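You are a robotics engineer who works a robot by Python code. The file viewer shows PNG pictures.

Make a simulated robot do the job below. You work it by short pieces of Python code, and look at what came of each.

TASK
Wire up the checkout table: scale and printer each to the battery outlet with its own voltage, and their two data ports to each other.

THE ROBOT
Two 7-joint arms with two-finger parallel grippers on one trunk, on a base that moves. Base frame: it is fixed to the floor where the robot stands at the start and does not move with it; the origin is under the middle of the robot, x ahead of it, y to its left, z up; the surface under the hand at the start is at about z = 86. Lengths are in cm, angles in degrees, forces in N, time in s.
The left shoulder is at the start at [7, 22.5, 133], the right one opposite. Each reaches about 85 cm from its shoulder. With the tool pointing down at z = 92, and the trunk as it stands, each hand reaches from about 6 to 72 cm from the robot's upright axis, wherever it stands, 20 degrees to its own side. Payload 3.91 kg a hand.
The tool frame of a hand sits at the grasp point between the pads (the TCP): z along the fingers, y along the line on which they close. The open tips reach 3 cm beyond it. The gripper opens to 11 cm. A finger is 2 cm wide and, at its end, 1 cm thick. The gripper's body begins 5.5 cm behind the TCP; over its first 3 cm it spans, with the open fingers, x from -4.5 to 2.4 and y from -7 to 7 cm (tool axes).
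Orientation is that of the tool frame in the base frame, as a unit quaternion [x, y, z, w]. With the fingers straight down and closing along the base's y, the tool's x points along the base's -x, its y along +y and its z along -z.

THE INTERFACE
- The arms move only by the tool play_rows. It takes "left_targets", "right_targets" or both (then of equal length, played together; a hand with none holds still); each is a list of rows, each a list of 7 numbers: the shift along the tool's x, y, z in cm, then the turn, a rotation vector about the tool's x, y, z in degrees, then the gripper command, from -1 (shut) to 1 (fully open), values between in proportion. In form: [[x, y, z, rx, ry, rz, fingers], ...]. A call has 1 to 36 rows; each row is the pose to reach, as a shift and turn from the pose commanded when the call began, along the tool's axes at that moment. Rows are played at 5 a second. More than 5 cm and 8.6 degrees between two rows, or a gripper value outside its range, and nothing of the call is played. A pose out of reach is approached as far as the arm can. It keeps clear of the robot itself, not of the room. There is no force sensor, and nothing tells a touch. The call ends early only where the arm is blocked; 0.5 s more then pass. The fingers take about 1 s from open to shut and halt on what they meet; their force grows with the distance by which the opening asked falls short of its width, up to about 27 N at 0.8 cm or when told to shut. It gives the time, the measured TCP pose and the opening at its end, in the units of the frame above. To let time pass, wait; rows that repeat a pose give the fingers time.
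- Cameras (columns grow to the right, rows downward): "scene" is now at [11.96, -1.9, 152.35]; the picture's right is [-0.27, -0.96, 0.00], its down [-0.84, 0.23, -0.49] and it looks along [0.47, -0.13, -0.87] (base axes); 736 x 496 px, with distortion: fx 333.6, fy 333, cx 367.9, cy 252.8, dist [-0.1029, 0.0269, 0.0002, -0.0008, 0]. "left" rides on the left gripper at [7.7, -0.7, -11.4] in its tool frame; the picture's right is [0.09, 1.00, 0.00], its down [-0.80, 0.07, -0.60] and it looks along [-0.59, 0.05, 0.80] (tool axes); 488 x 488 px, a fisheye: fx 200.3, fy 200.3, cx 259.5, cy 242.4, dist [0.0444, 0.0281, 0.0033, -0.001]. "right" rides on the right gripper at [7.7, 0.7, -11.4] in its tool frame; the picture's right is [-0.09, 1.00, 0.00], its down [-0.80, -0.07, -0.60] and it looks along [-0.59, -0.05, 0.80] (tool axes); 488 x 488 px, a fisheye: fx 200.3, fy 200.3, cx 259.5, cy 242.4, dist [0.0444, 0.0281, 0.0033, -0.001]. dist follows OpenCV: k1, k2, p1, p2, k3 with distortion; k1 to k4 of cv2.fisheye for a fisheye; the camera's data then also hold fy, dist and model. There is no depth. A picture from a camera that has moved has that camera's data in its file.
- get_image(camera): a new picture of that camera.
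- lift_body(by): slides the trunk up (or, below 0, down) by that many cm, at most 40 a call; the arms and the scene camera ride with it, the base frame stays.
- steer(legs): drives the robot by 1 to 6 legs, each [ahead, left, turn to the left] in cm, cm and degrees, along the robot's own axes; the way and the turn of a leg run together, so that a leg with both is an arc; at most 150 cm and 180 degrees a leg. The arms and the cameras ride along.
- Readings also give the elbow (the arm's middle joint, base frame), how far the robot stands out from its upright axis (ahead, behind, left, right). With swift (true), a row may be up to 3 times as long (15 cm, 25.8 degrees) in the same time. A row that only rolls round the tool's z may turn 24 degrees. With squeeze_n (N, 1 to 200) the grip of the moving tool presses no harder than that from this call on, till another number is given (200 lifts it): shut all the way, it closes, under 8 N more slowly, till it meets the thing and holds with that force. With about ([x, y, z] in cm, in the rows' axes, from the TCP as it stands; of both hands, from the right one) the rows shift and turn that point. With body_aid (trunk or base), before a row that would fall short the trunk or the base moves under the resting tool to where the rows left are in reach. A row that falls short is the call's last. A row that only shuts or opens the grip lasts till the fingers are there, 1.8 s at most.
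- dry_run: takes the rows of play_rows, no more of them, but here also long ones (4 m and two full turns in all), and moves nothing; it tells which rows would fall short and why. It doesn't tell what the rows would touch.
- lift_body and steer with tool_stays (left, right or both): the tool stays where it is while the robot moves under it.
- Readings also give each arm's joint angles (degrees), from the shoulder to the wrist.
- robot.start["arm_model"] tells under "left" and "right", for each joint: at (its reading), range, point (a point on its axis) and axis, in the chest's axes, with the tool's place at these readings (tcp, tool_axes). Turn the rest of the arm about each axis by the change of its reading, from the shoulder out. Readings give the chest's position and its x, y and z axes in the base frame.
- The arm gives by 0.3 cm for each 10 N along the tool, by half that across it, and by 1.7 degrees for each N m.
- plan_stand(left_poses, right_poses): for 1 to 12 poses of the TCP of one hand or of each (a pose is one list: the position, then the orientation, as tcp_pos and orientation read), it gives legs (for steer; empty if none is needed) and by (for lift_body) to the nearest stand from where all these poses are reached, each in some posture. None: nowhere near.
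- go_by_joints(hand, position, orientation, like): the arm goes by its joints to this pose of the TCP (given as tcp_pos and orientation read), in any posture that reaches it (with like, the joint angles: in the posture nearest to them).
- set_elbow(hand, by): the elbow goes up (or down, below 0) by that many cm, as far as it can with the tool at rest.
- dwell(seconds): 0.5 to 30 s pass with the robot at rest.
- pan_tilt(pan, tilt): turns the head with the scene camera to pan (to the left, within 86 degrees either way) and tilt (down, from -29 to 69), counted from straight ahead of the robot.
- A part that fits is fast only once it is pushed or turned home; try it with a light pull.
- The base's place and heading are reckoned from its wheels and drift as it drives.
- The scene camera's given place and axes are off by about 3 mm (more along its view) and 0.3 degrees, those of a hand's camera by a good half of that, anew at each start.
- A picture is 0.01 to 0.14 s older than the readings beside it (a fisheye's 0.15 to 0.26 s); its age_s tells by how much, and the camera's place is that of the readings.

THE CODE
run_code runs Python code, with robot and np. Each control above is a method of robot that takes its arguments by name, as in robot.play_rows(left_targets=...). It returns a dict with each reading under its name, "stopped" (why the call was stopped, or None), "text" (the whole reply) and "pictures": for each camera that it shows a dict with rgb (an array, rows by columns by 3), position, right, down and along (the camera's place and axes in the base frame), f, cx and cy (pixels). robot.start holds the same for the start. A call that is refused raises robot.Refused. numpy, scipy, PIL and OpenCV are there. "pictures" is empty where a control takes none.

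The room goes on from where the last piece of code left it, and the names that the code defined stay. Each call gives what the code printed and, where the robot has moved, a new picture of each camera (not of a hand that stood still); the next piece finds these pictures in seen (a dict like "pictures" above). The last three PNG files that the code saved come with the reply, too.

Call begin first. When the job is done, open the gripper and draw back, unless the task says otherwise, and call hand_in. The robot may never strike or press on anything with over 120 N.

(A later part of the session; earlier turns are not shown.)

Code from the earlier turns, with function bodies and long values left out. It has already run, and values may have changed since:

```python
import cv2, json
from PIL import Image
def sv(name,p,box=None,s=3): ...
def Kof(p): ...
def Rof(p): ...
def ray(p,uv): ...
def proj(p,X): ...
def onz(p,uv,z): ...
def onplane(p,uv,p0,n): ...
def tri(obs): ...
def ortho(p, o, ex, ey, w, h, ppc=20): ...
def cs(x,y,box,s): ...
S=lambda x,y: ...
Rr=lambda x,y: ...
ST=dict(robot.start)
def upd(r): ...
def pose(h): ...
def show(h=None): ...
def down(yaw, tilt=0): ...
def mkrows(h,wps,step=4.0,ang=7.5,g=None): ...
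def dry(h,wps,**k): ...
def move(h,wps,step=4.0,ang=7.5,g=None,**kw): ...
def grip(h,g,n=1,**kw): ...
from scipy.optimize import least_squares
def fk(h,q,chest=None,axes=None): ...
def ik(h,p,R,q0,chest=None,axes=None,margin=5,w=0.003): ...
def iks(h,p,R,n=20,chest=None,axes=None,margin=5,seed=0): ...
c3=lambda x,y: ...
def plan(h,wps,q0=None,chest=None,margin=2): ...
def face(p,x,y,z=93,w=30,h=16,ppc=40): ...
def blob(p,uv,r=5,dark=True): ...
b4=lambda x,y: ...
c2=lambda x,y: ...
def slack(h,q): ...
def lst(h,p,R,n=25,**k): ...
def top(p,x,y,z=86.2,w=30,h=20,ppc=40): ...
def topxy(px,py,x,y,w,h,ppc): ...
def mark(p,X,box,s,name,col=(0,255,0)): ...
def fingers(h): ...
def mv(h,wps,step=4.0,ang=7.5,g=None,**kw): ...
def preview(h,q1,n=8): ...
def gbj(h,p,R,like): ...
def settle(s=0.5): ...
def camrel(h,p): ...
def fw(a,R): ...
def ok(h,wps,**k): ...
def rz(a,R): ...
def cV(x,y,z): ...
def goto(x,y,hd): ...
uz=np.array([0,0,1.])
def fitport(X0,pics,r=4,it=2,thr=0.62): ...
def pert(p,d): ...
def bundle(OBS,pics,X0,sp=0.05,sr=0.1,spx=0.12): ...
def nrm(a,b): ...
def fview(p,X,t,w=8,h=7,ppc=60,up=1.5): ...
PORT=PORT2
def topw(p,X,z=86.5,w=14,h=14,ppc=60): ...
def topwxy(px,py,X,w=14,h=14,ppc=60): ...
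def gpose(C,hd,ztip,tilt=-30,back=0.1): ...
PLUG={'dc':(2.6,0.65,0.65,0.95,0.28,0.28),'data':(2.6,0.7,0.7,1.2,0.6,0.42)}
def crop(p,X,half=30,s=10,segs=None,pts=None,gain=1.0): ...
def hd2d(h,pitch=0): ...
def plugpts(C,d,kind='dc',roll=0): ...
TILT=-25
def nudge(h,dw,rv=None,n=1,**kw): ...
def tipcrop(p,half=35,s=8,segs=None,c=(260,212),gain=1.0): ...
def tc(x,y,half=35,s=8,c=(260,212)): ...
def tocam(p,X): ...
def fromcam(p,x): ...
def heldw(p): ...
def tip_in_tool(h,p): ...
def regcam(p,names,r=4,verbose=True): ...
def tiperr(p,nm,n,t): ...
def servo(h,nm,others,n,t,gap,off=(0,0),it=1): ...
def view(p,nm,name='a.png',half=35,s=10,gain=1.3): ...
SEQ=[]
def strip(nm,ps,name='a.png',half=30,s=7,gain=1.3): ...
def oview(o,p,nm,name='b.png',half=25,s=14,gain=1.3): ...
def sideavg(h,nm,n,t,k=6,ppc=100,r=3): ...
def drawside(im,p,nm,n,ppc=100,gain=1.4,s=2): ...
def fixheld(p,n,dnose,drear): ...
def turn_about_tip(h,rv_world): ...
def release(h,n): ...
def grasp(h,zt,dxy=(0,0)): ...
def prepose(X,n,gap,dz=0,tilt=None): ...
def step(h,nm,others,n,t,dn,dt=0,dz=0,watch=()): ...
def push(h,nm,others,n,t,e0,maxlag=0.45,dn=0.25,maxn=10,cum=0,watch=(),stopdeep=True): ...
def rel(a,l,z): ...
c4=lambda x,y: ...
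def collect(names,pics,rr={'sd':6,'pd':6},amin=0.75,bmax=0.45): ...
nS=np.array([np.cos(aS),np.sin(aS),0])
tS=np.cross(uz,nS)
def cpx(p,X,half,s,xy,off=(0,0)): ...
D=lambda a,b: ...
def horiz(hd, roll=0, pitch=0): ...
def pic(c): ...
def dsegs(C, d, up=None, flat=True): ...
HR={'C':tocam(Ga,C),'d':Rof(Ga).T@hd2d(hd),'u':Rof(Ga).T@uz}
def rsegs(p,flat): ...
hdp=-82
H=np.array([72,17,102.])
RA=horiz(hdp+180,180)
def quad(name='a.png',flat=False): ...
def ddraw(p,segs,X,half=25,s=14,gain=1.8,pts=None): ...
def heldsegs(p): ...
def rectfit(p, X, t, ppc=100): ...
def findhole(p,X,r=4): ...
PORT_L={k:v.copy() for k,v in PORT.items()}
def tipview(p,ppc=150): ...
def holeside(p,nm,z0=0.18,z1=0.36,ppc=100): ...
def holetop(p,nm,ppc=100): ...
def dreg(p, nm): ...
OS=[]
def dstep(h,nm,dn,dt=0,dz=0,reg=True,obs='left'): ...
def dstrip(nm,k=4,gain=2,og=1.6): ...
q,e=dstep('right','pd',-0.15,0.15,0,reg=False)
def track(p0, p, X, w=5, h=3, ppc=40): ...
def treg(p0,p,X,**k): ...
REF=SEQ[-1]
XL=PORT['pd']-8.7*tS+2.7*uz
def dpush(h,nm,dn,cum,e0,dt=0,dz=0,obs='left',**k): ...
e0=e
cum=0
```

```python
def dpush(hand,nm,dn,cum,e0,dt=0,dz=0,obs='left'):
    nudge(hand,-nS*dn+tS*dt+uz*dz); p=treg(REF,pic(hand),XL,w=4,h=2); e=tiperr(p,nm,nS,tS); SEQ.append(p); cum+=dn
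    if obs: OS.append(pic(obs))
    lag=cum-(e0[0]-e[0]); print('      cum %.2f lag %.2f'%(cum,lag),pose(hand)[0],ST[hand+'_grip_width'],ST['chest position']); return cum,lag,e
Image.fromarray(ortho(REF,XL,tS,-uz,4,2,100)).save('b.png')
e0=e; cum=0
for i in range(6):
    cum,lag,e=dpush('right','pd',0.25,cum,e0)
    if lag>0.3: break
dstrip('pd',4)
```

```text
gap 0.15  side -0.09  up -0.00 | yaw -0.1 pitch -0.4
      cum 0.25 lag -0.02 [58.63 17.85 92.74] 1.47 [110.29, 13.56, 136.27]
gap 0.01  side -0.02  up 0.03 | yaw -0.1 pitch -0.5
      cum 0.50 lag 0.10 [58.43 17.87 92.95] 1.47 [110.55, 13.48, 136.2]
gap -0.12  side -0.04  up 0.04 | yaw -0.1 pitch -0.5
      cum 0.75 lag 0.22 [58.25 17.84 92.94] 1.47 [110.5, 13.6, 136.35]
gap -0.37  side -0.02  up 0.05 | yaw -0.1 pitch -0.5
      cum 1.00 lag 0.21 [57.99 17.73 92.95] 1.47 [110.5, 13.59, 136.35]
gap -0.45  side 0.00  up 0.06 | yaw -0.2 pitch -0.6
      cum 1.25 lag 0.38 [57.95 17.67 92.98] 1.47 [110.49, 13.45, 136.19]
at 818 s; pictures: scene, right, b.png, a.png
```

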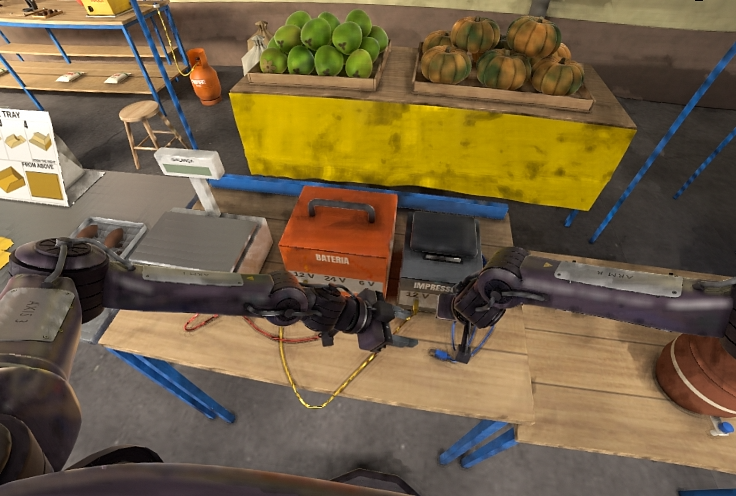

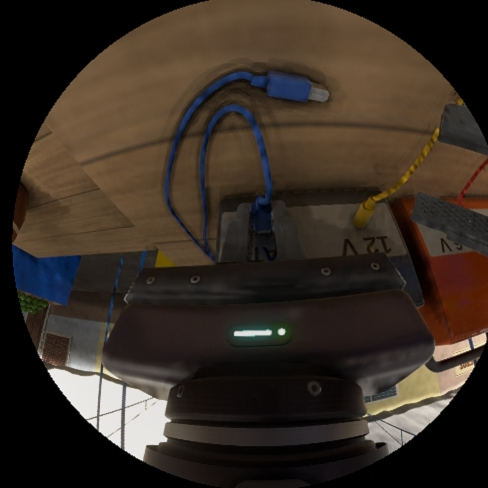

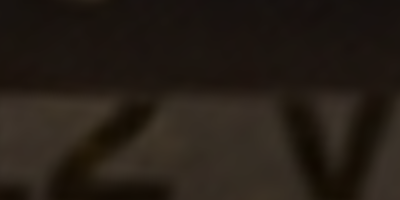

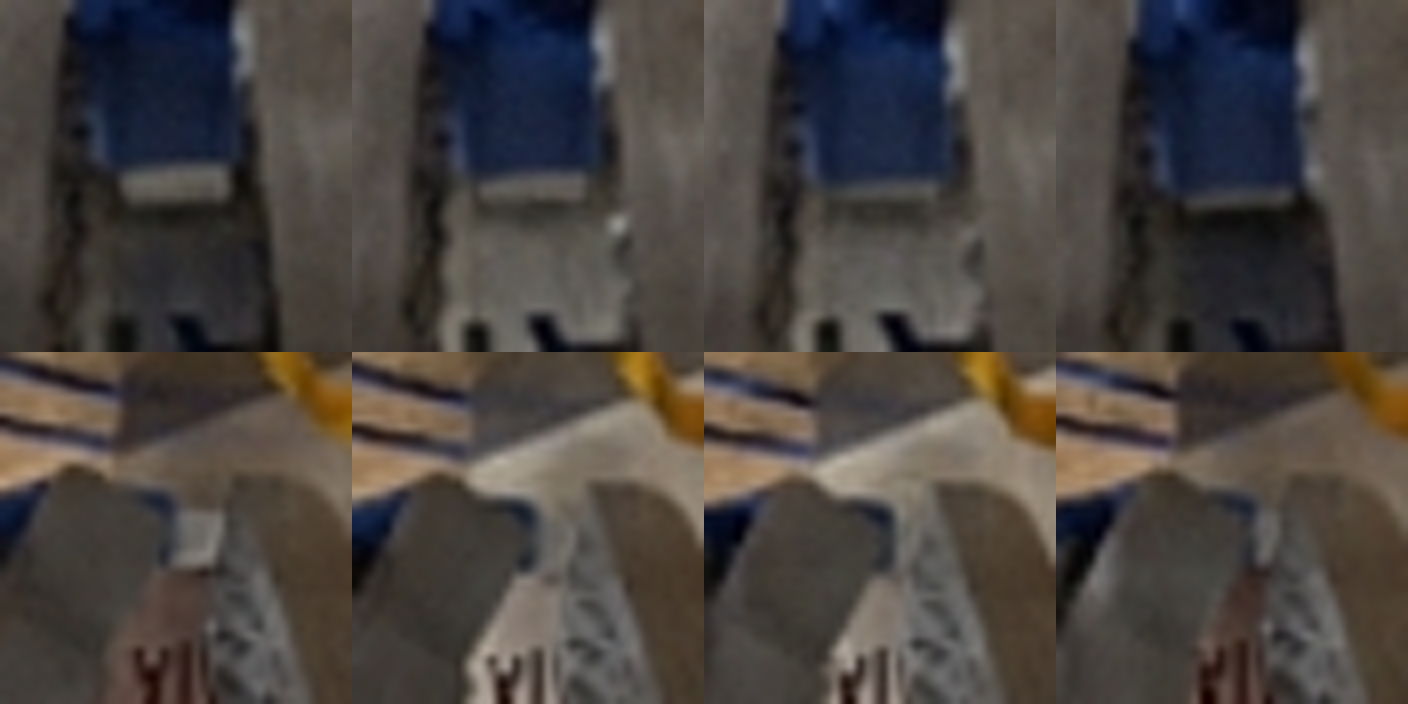

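```python
for i in range(5):
    cum,lag,e=dpush('right','pd',0.2,cum,e0)
    if lag>0.72 or e[0]<-1.1: break
dstrip('pd',4)
```

```text
gap -0.54  side -0.03  up 0.04 | yaw -0.3 pitch -0.9
      cum 1.45 lag 0.50 [57.81 17.72 92.87] 1.47 [110.68, 13.57, 136.3]
gap -0.67  side -0.07  up 0.03 | yaw -0.3 pitch -0.9
      cum 1.65 lag 0.56 [57.72 17.63 92.95] 1.47 [110.72, 13.46, 136.35]
gap -0.91  side -0.04  up 0.07 | yaw -0.2 pitch -0.9
      cum 1.85 lag 0.52 [57.4  17.64 92.88] 1.47 [110.72, 13.43, 136.38]
gap -0.95  side -0.04  up 0.06 | yaw -0.3 pitch -1.0
      cum 2.05 lag 0.69 [57.36 17.64 92.88] 1.47 [110.65, 13.47, 136.28]
gap -1.10  side -0.10  up -0.01 | yaw -0.5 pitch -1.1
      cum 2.25 lag 0.73 [57.35 17.64 92.89] 1.47 [110.72, 13.52, 136.35]
at 823 s; pictures: scene, right, a.png
```

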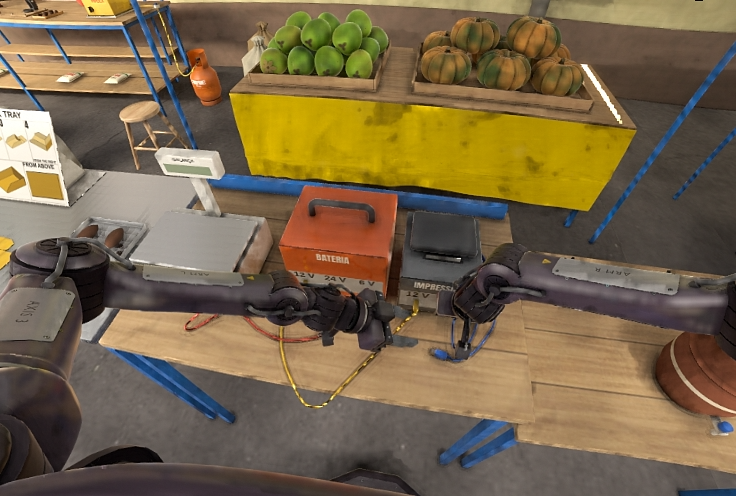

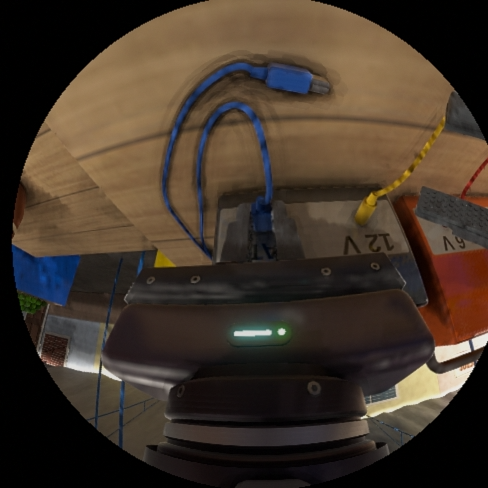

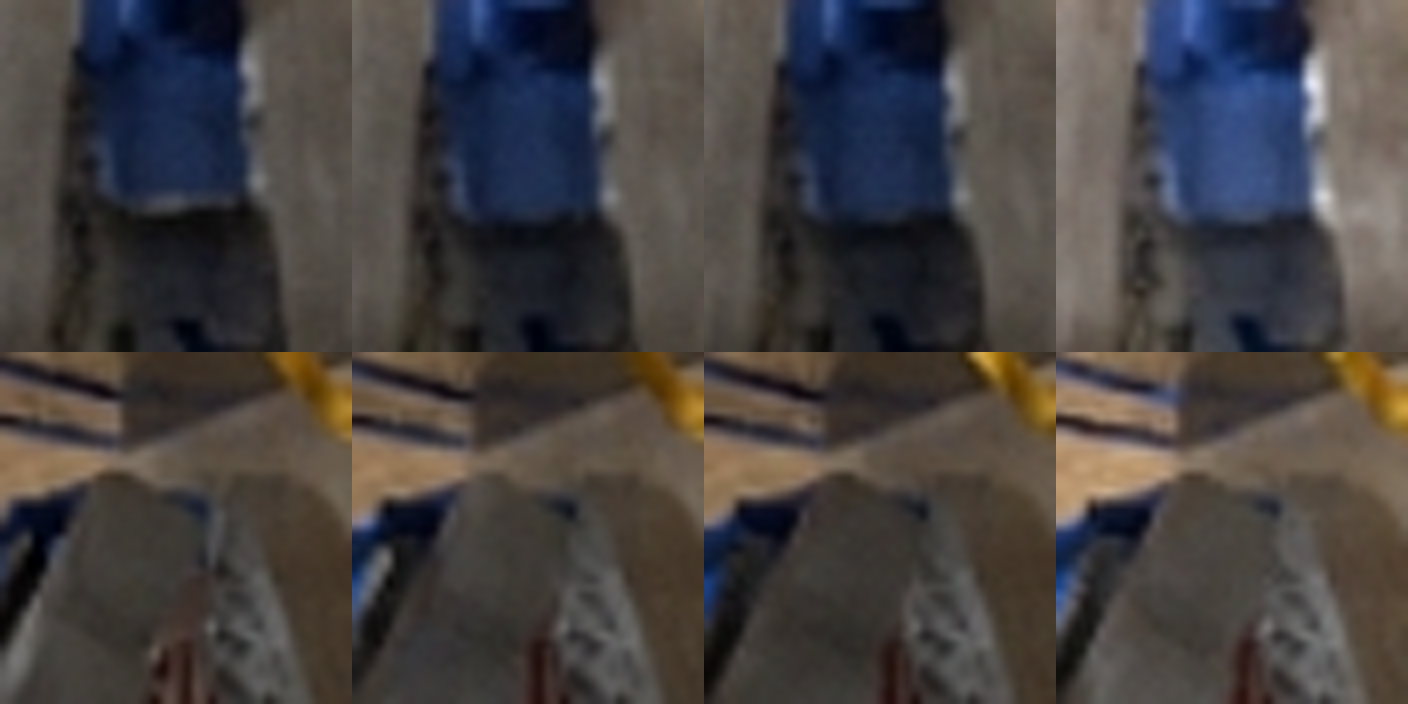

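```python
cum,lag,e=dpush('right','pd',-0.75,cum,e0)
cum,lag,e=dpush('right','pd',-0.25,cum,e0)
cum,lag,e=dpush('right','pd',0.3,cum,e0)
grip('right',-0.4,3); settle(); nudge('right',nS*1.0+uz*3.5,n=3)
nudge('left',[1.5,0,0.5],rv=[0,0,6],n=2)
q=pic('right'); o=pic('left')
Image.fromarray(np.hstack([crop(q,PORT['pd'],40,8,gain=1.7),crop(o,PORT['pd']+nS*1.5,30,32/3,gain=1.6)])).save('a.png')
```

```text
gap -1.01  side -0.07  up 0.04 | yaw -0.1 pitch -0.5
      cum 1.50 lag 0.07 [57.38 17.64 92.85] 1.47 [110.4, 13.4, 136.04]
gap -1.00  side -0.06  up 0.06 | yaw -0.1 pitch -0.1
      cum 1.25 lag -0.16 [57.39 17.64 92.84] 1.47 [110.32, 13.5, 136.02]
gap -0.99  side -0.07  up 0.06 | yaw -0.1 pitch -0.2
      cum 1.55 lag 0.14 [57.39 17.64 92.84] 1.47 [110.39, 13.45, 136.02]
at 832 s; pictures: scene, right, left, a.png
```

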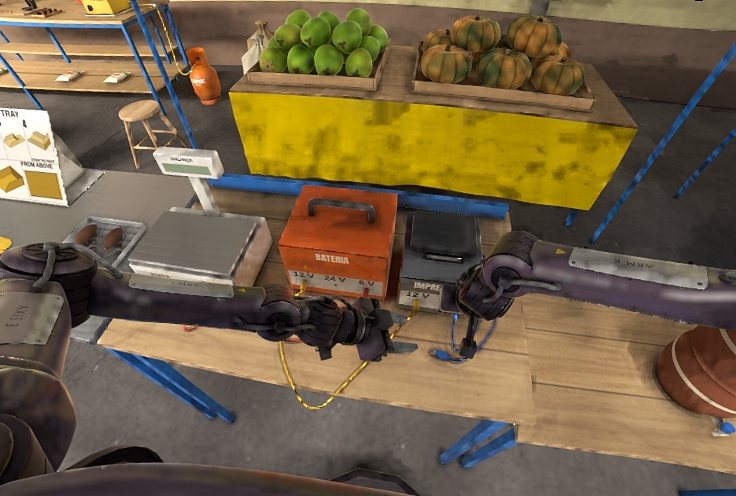

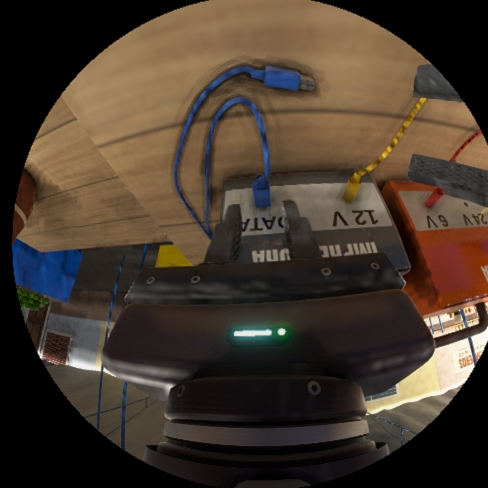

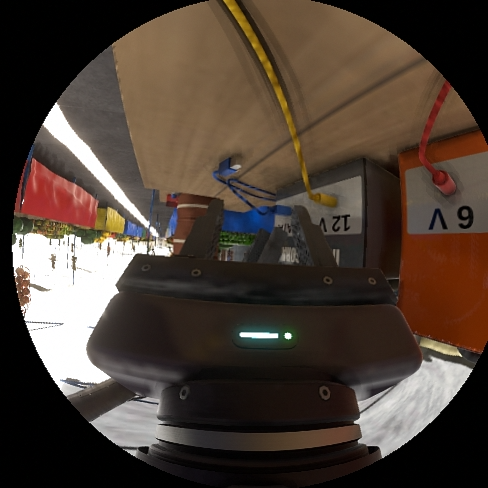

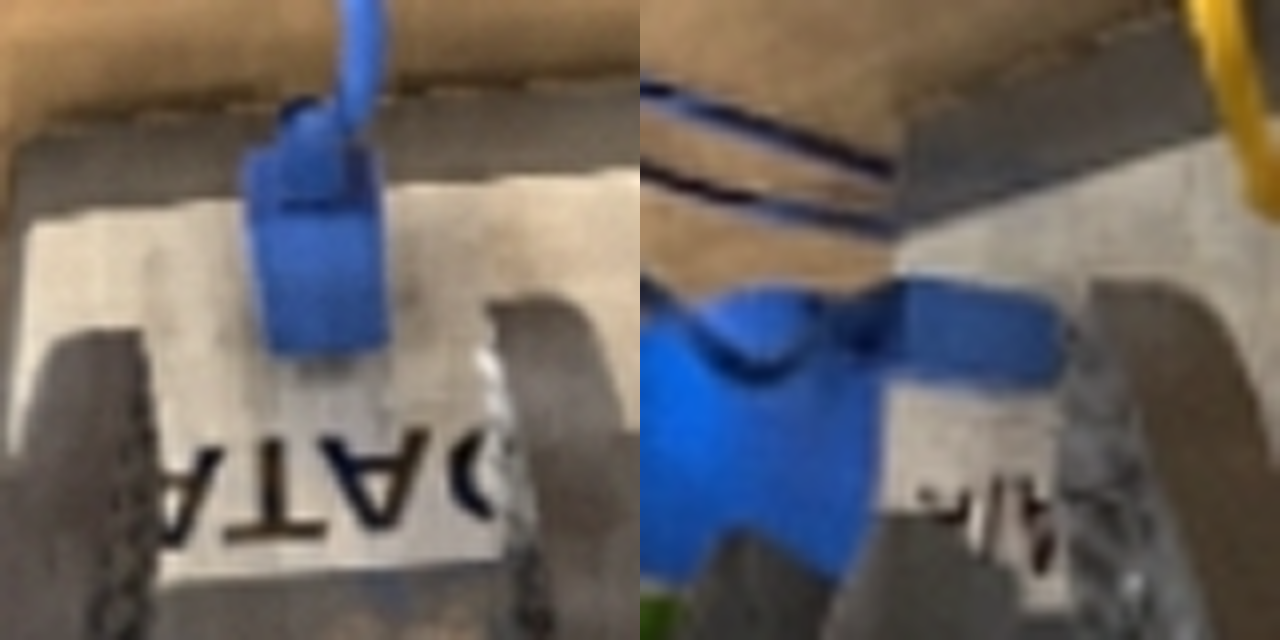

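```python
mv('right',[((64,19,101),None),((67,19,103),down(50,-25)),((66,19,101),down(88,-25))],step=2.5); settle()
grip('left',0.6,2)
nudge('left',[-1.0,1.5,1.0],rv=[0,0,3],n=2); o=pic('left'); show('left')
X=PORT_L['pd']
Image.fromarray(np.hstack([crop(o,X+nS*1.0,25,14,gain=1.5),crop(o,PORT_L['pd']-8.95*tS+nS,25,14,gain=1.5)])).save('a.png')
R1=pic('right'); Image.fromarray(topw(R1,(65,19),87.5,14,14,60)).save('b.png')
```

```text
left [66.33  8.49 96.12] x [ 0.36 -0.5  -0.79] z [-0.46  0.64 -0.62] w 8.77 q [62.4, 43.3, -106.4, 105.8, -5.8, -13.7, 64.0] elb [89.89, -31.77, 125.54]
base [111.17, 13.52, -171.8] chest [110.5, 13.52, 136.71] out [51.1, 26.5, 49.0, 52.8] t 839.5
at 840 s; pictures: scene, right, left, a.png, b.png
```

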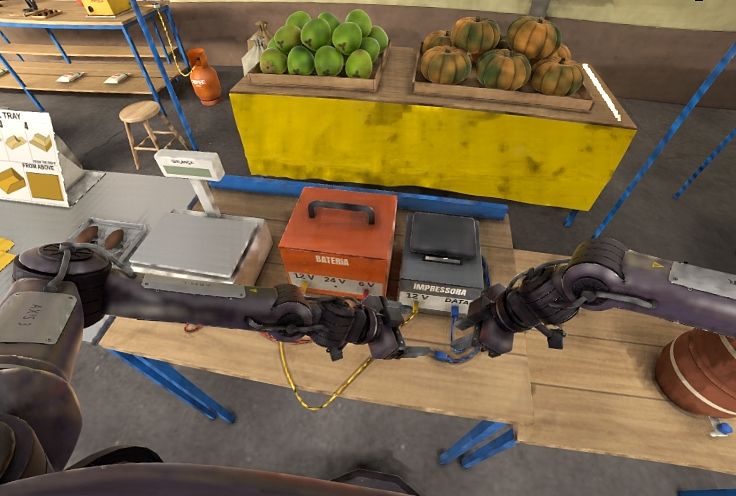

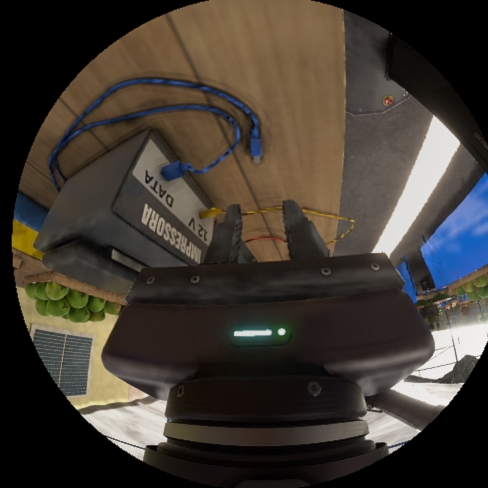

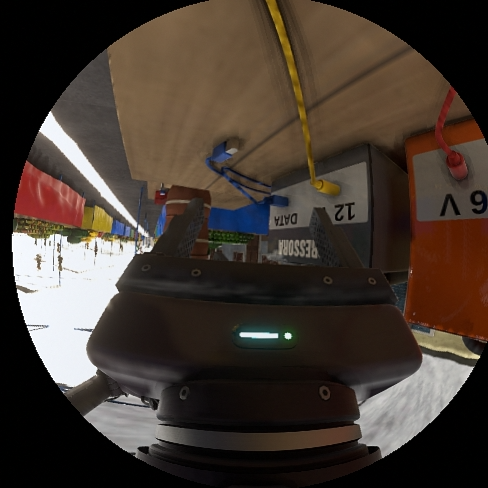

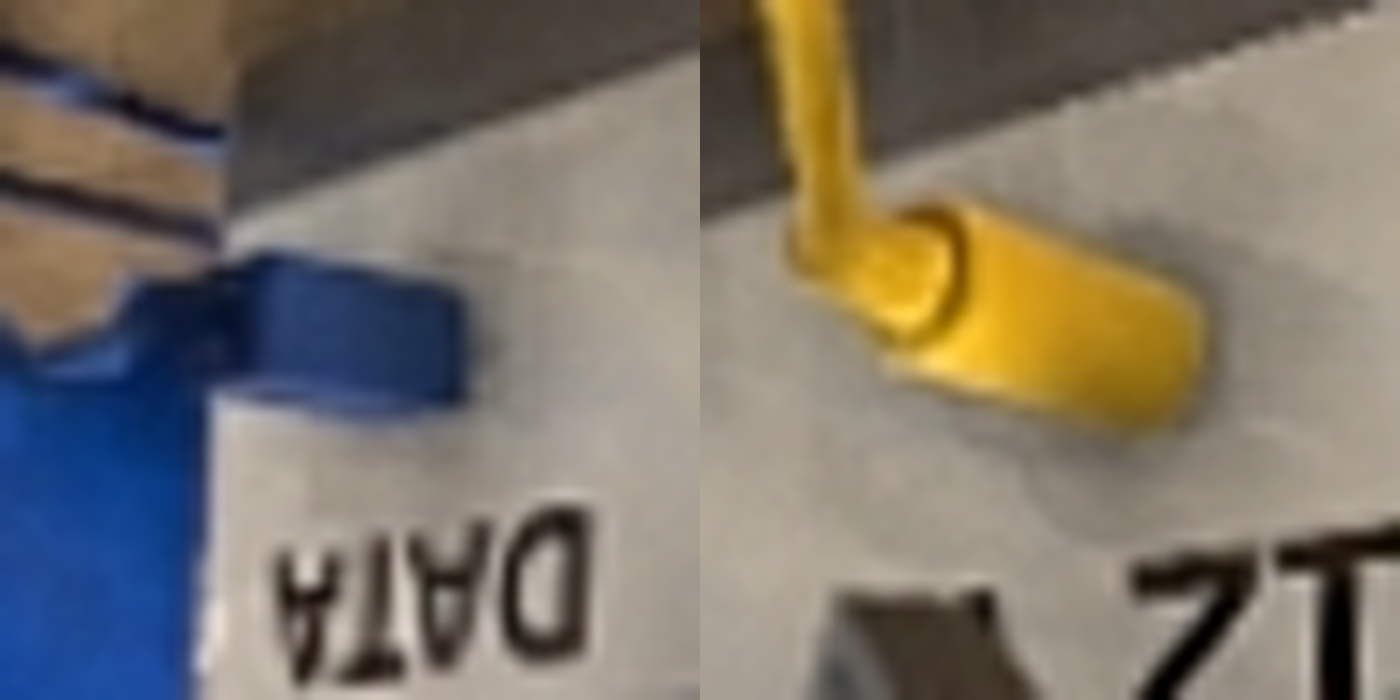

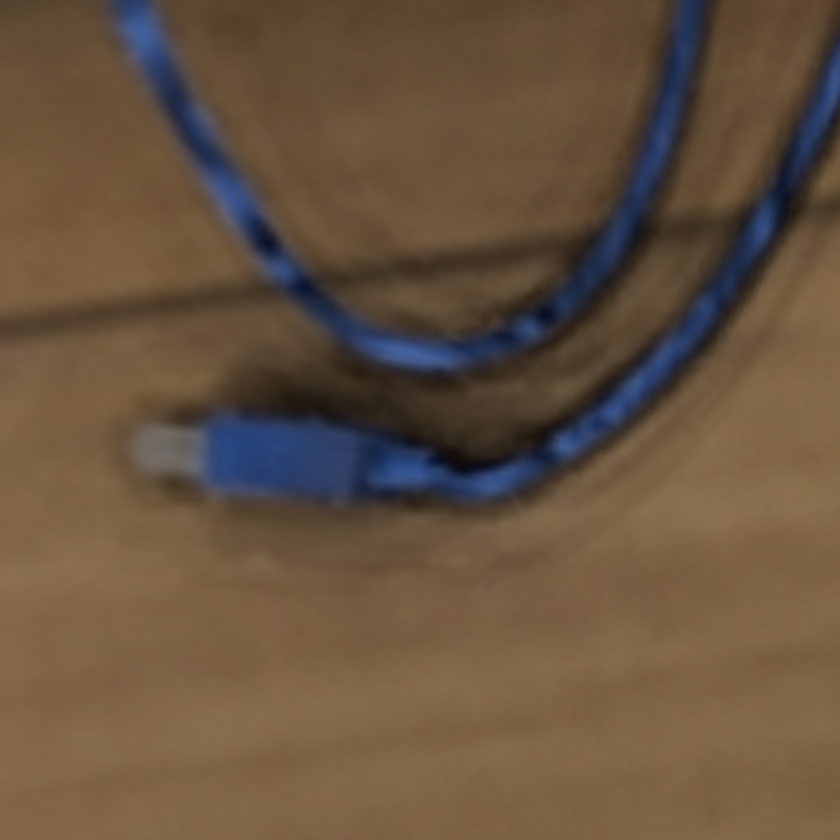

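```python
grip('left',-0.45,2)
mv('left',[((71,1,103),None),((76,-3,106),RA)],step=2.5); 
grip('right',-0.62,2)
PLUG['data']=(2.4,0.775,0.62,1.4,0.6,0.4)
C=np.array([65.58,16.68,86.73]); hd=-94
Tg,Rg=gpose(C,hd,86.5,TILT,0.15)
mv('right',[(Tg+uz*4,Rg)],step=2.5); settle(); show('right')
R2=pic('right')
Image.fromarray(np.hstack([crop(R2,C,32,11,dsegs(C,hd2d(hd),flat=False),gain=1.3),crop(R2,C,32,11,gain=1.3)])).save('a.png')
```

```text
right [65.79 18.12 93.08] x [ 0.06  0.91 -0.42] z [-0.03 -0.42 -0.91] w 2.1 q [80.0, 46.0, -116.3, 102.4, -35.5, -3.1, 62.9] elb [76.37, 52.02, 132.13]
base [111.17, 13.52, -171.8] chest [110.52, 13.38, 136.88] out [49.5, 26.5, 56.9, 50.5] t 847.3
at 847 s; pictures: scene, right, left, a.png
```

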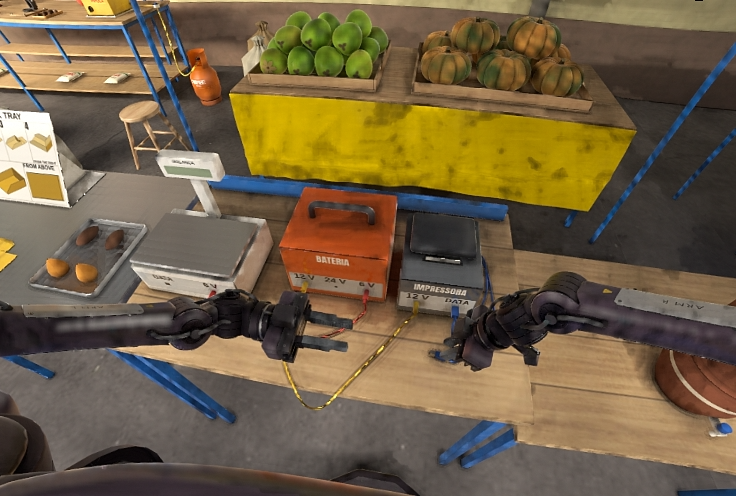

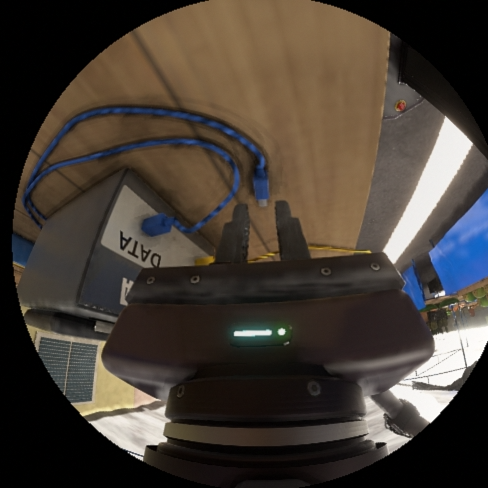

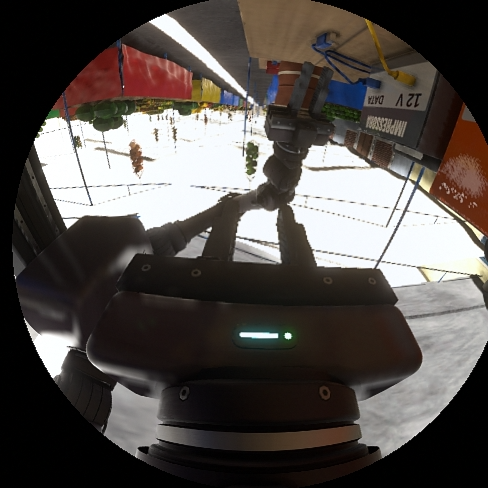

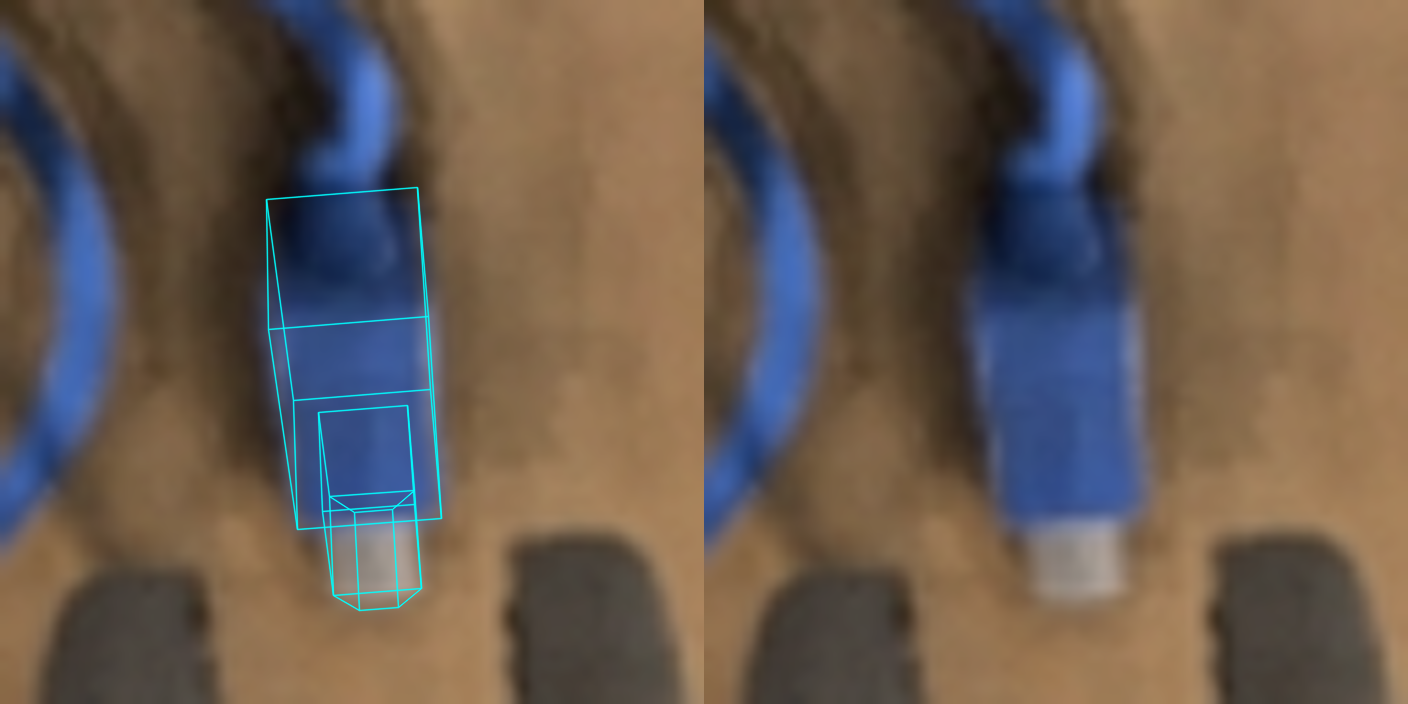

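```python
C=C-0.05*hd2d(hd); Tg,Rg=gpose(C,hd,86.5,TILT,0.15)
d=Tg-pose('right')[0]; print(d,Tg); d[0]=0.03+ (d[0]*0.5)
Ga,Gb=grasp('right',89.2,d[:2])
HR_FLAT={k:v.copy() for k,v in HR.items()}
HR={'C':tocam(Ga,C),'d':Rof(Ga).T@hd2d(hd),'u':Rof(Ga).T@uz}; print(HR,HR_FLAT)
Image.fromarray(np.hstack([tipcrop(Ga,30,10,rsegs(Ga,False),gain=1.5),tipcrop(Gb,30,10,rsegs(Gb,False),gain=1.5)])).save('a.png')
```

```text
[-0.11  0.02 -3.86] [65.68 18.14 89.22]
z 89.65
z 89.18
right [65.71 18.15 89.22] x [ 0.06  0.91 -0.42] z [-0.03 -0.42 -0.91] w 1.23 q [76.8, 43.0, -118.7, 97.3, -30.9, -2.7, 61.0] elb [75.95, 50.54, 130.34]
base [111.17, 13.52, -171.8] chest [110.43, 13.42, 136.65] out [49.6, 26.5, 57.0, 49.5] t 851.2
1.23
{'C': array([ 0.37, -1.98, 16.29]), 'd': array([0.08, 0.48, 0.88]), 'u': array([ 0.04,  0.88, -0.48])} {'C': array([ 0.2 , -2.11, 16.24]), 'd': array([0.08, 0.47, 0.88]), 'u': array([ 0.04,  0.88, -0.48])}
at 853 s; pictures: scene, right, a.png
```

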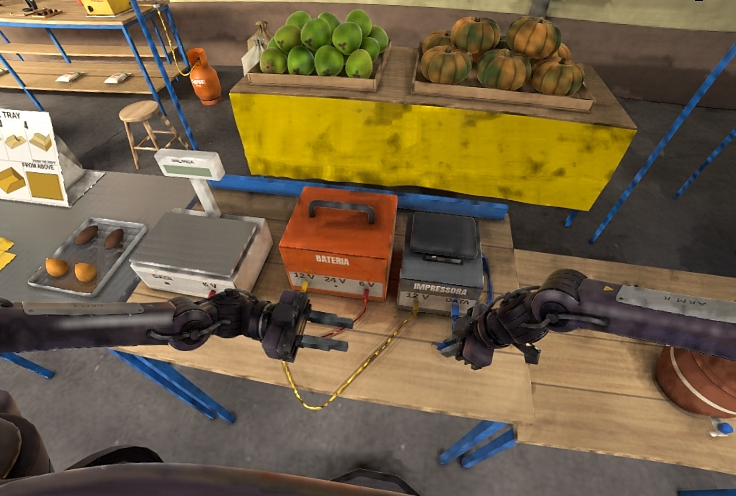

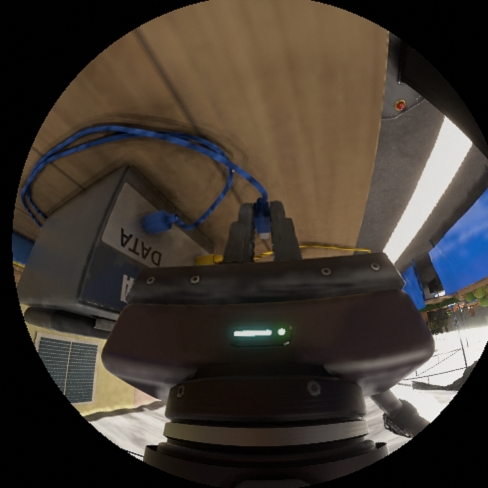

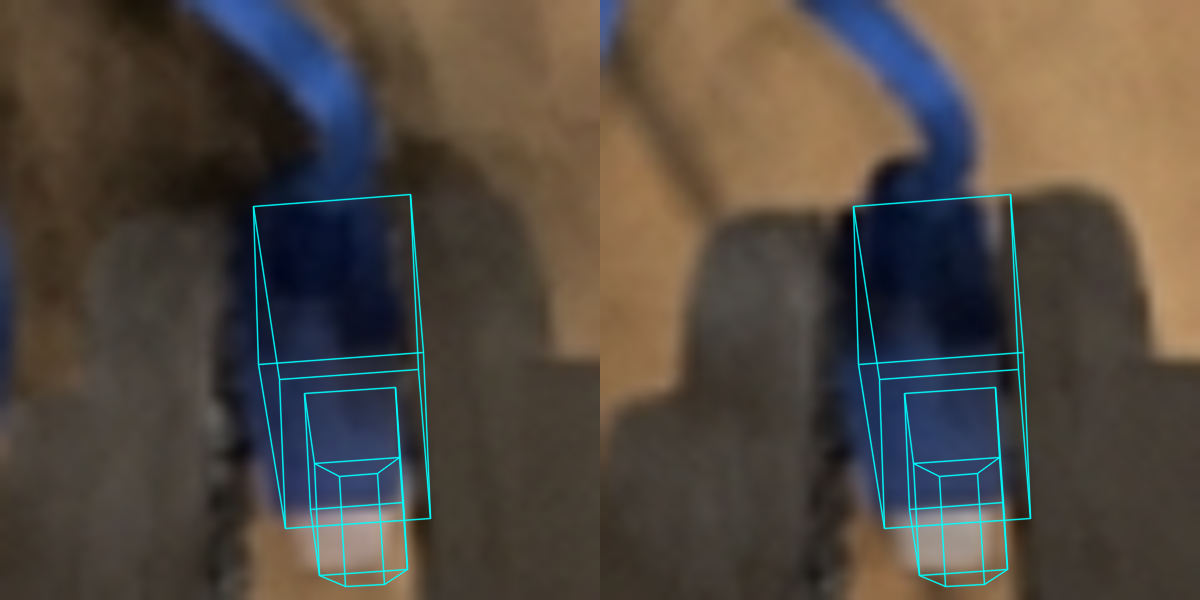

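```python
HR['C']=np.array([0.2,-2.07,16.29])
TB,RB=gpose(H,hdp,H[2]-0.25,TILT,0.15)
mv('right',[((68,18,99),None),(TB,RB)],step=2); settle(); show('right')
R3=pic('right'); Hc=fromcam(R3,HR['C']); dpl=Rof(R3)@HR['d']; t,R=pose('right'); Hc_t=t+R.apply([-0.3,0,2.86]); print(Hc,Hc_t,dpl)
Hm=(Hc+Hc_t)/2
mv('left',[(Hm+dpl*12,RA),(Hm+dpl*6.2,RA)],step=2.5); settle(); show('left')
_=quad()
```

```text
right [ 71.7   18.4  104.46] x [-0.12  0.9  -0.42] z [ 0.06 -0.42 -0.91] w 1.22 q [95.9, 54.9, -113.5, 123.1, -49.6, 3.1, 65.9] elb [78.58, 55.16, 137.64]
base [111.17, 13.52, -171.8] chest [110.43, 13.49, 136.4] out [43.8, 26.5, 57.0, 53.2] t 855.4
[ 71.85  16.94 101.82] [ 71.92  16.94 101.99] [ 0.14 -0.99 -0.  ]
left [ 72.66  10.89 102.02] x [-0. -0. -1.] z [-0.14  0.99 -0.  ] w 3.08 q [52.5, 45.1, -105.9, 97.0, 13.8, 38.7, 49.3] elb [92.71, -31.95, 122.57]
base [111.17, 13.52, -171.8] chest [110.36, 13.67, 136.67] out [43.8, 26.5, 49.9, 53.3] t 857.8
at 858 s; pictures: scene, right, left, a.png
```

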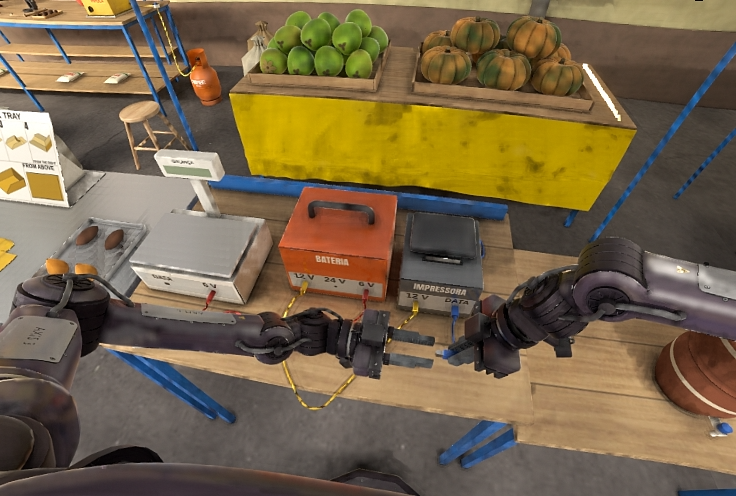

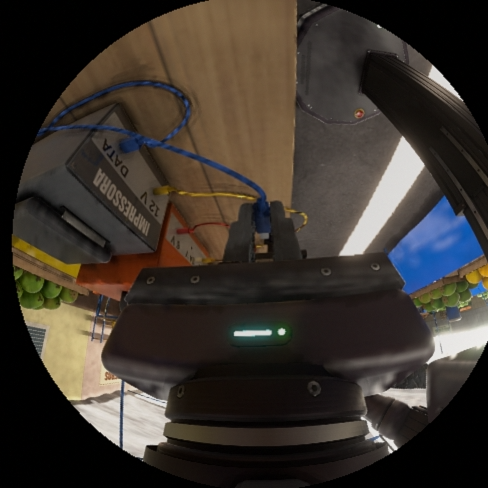

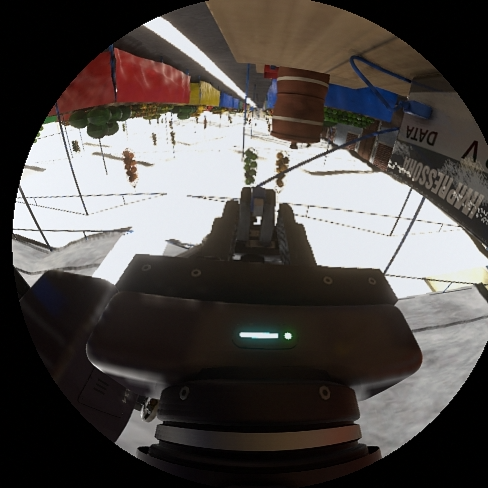

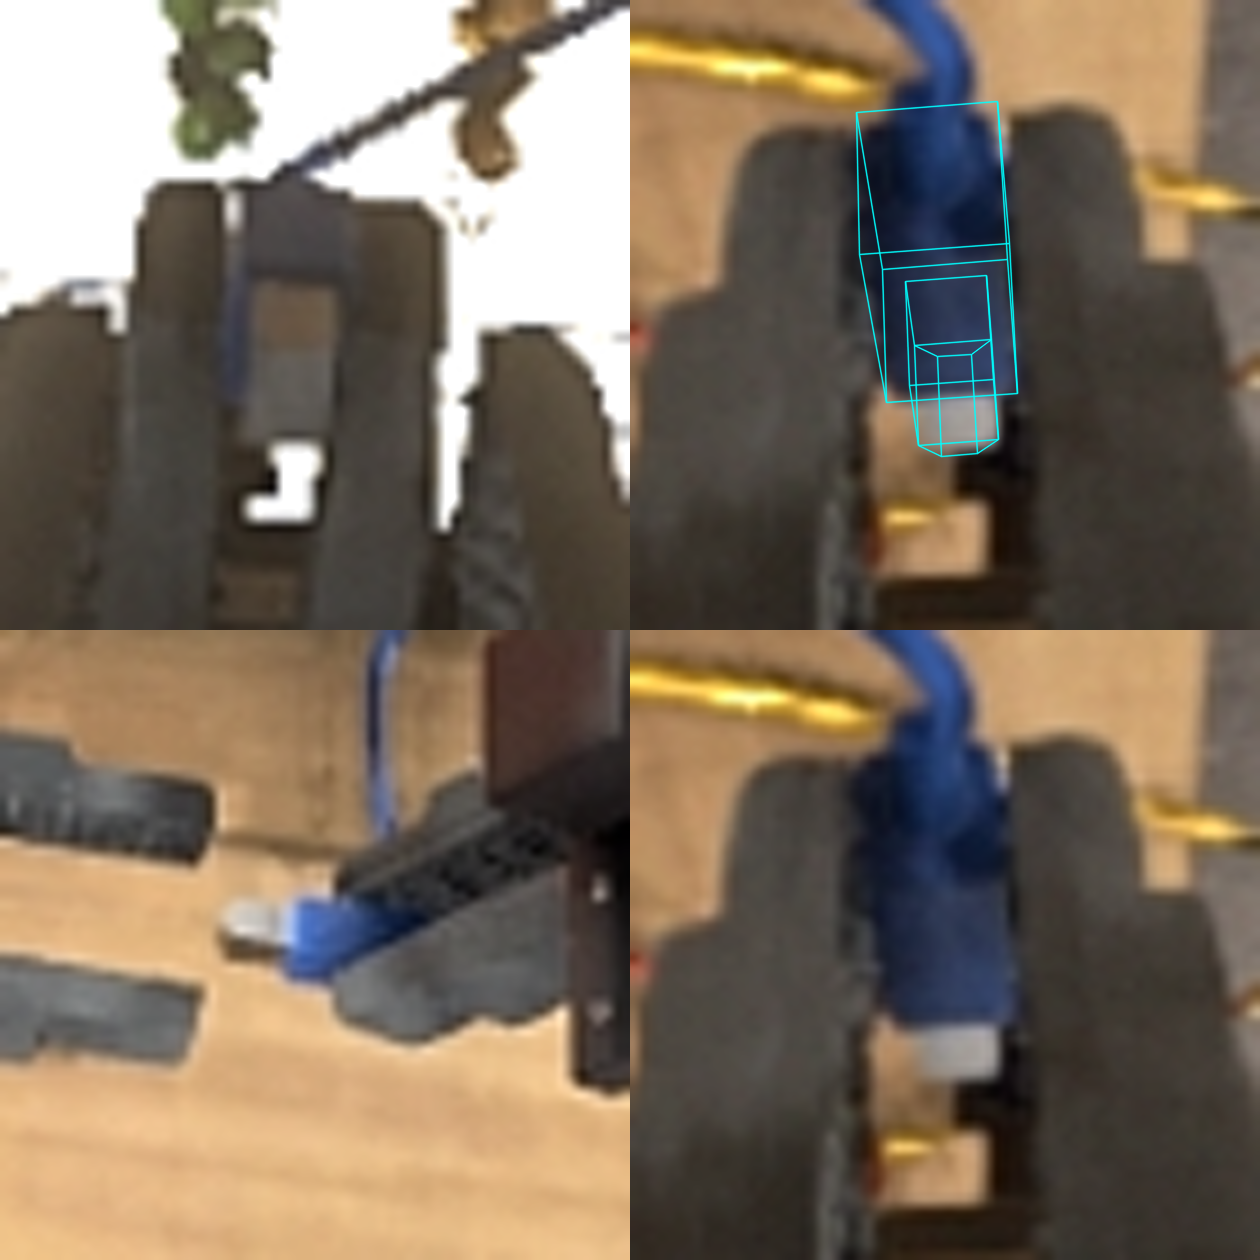

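```python
nudge('left',-dpl*1.5+0.11*nS,n=2); show('left')
_=quad('b.png')
grip('left',-1,2); settle(); show('left'); show('right')
_=quad()
```

```text
left [ 72.61  12.47 101.96] x [-0. -0. -1.] z [-0.14  0.99 -0.  ] w 3.08 q [52.0, 43.3, -105.4, 96.6, 13.6, 37.2, 49.1] elb [92.23, -31.31, 122.46]
base [111.17, 13.52, -171.8] chest [110.35, 13.67, 136.67] out [43.7, 26.5, 49.1, 53.3] t 859.7
left [ 72.7   12.21 101.9 ] x [-0. -0. -1.] z [-0.14  0.99 -0.  ] w 0.69 q [52.1, 43.4, -105.4, 96.7, 13.6, 37.1, 49.2] elb [92.46, -31.32, 122.12]
base [111.17, 13.52, -171.8] chest [110.35, 13.67, 136.67] out [43.8, 26.5, 49.1, 53.3] t 861.2
right [ 71.82  18.54 104.52] x [-0.13  0.9  -0.42] z [ 0.06 -0.42 -0.91] w 1.22 q [95.4, 55.1, -113.8, 123.3, -49.1, 2.3, 65.3] elb [78.79, 55.53, 137.58]
base [111.17, 13.52, -171.8] chest [110.35, 13.67, 136.67] out [43.8, 26.5, 49.1, 53.3] t 861.2
at 861 s; pictures: scene, left, b.png, a.png
```

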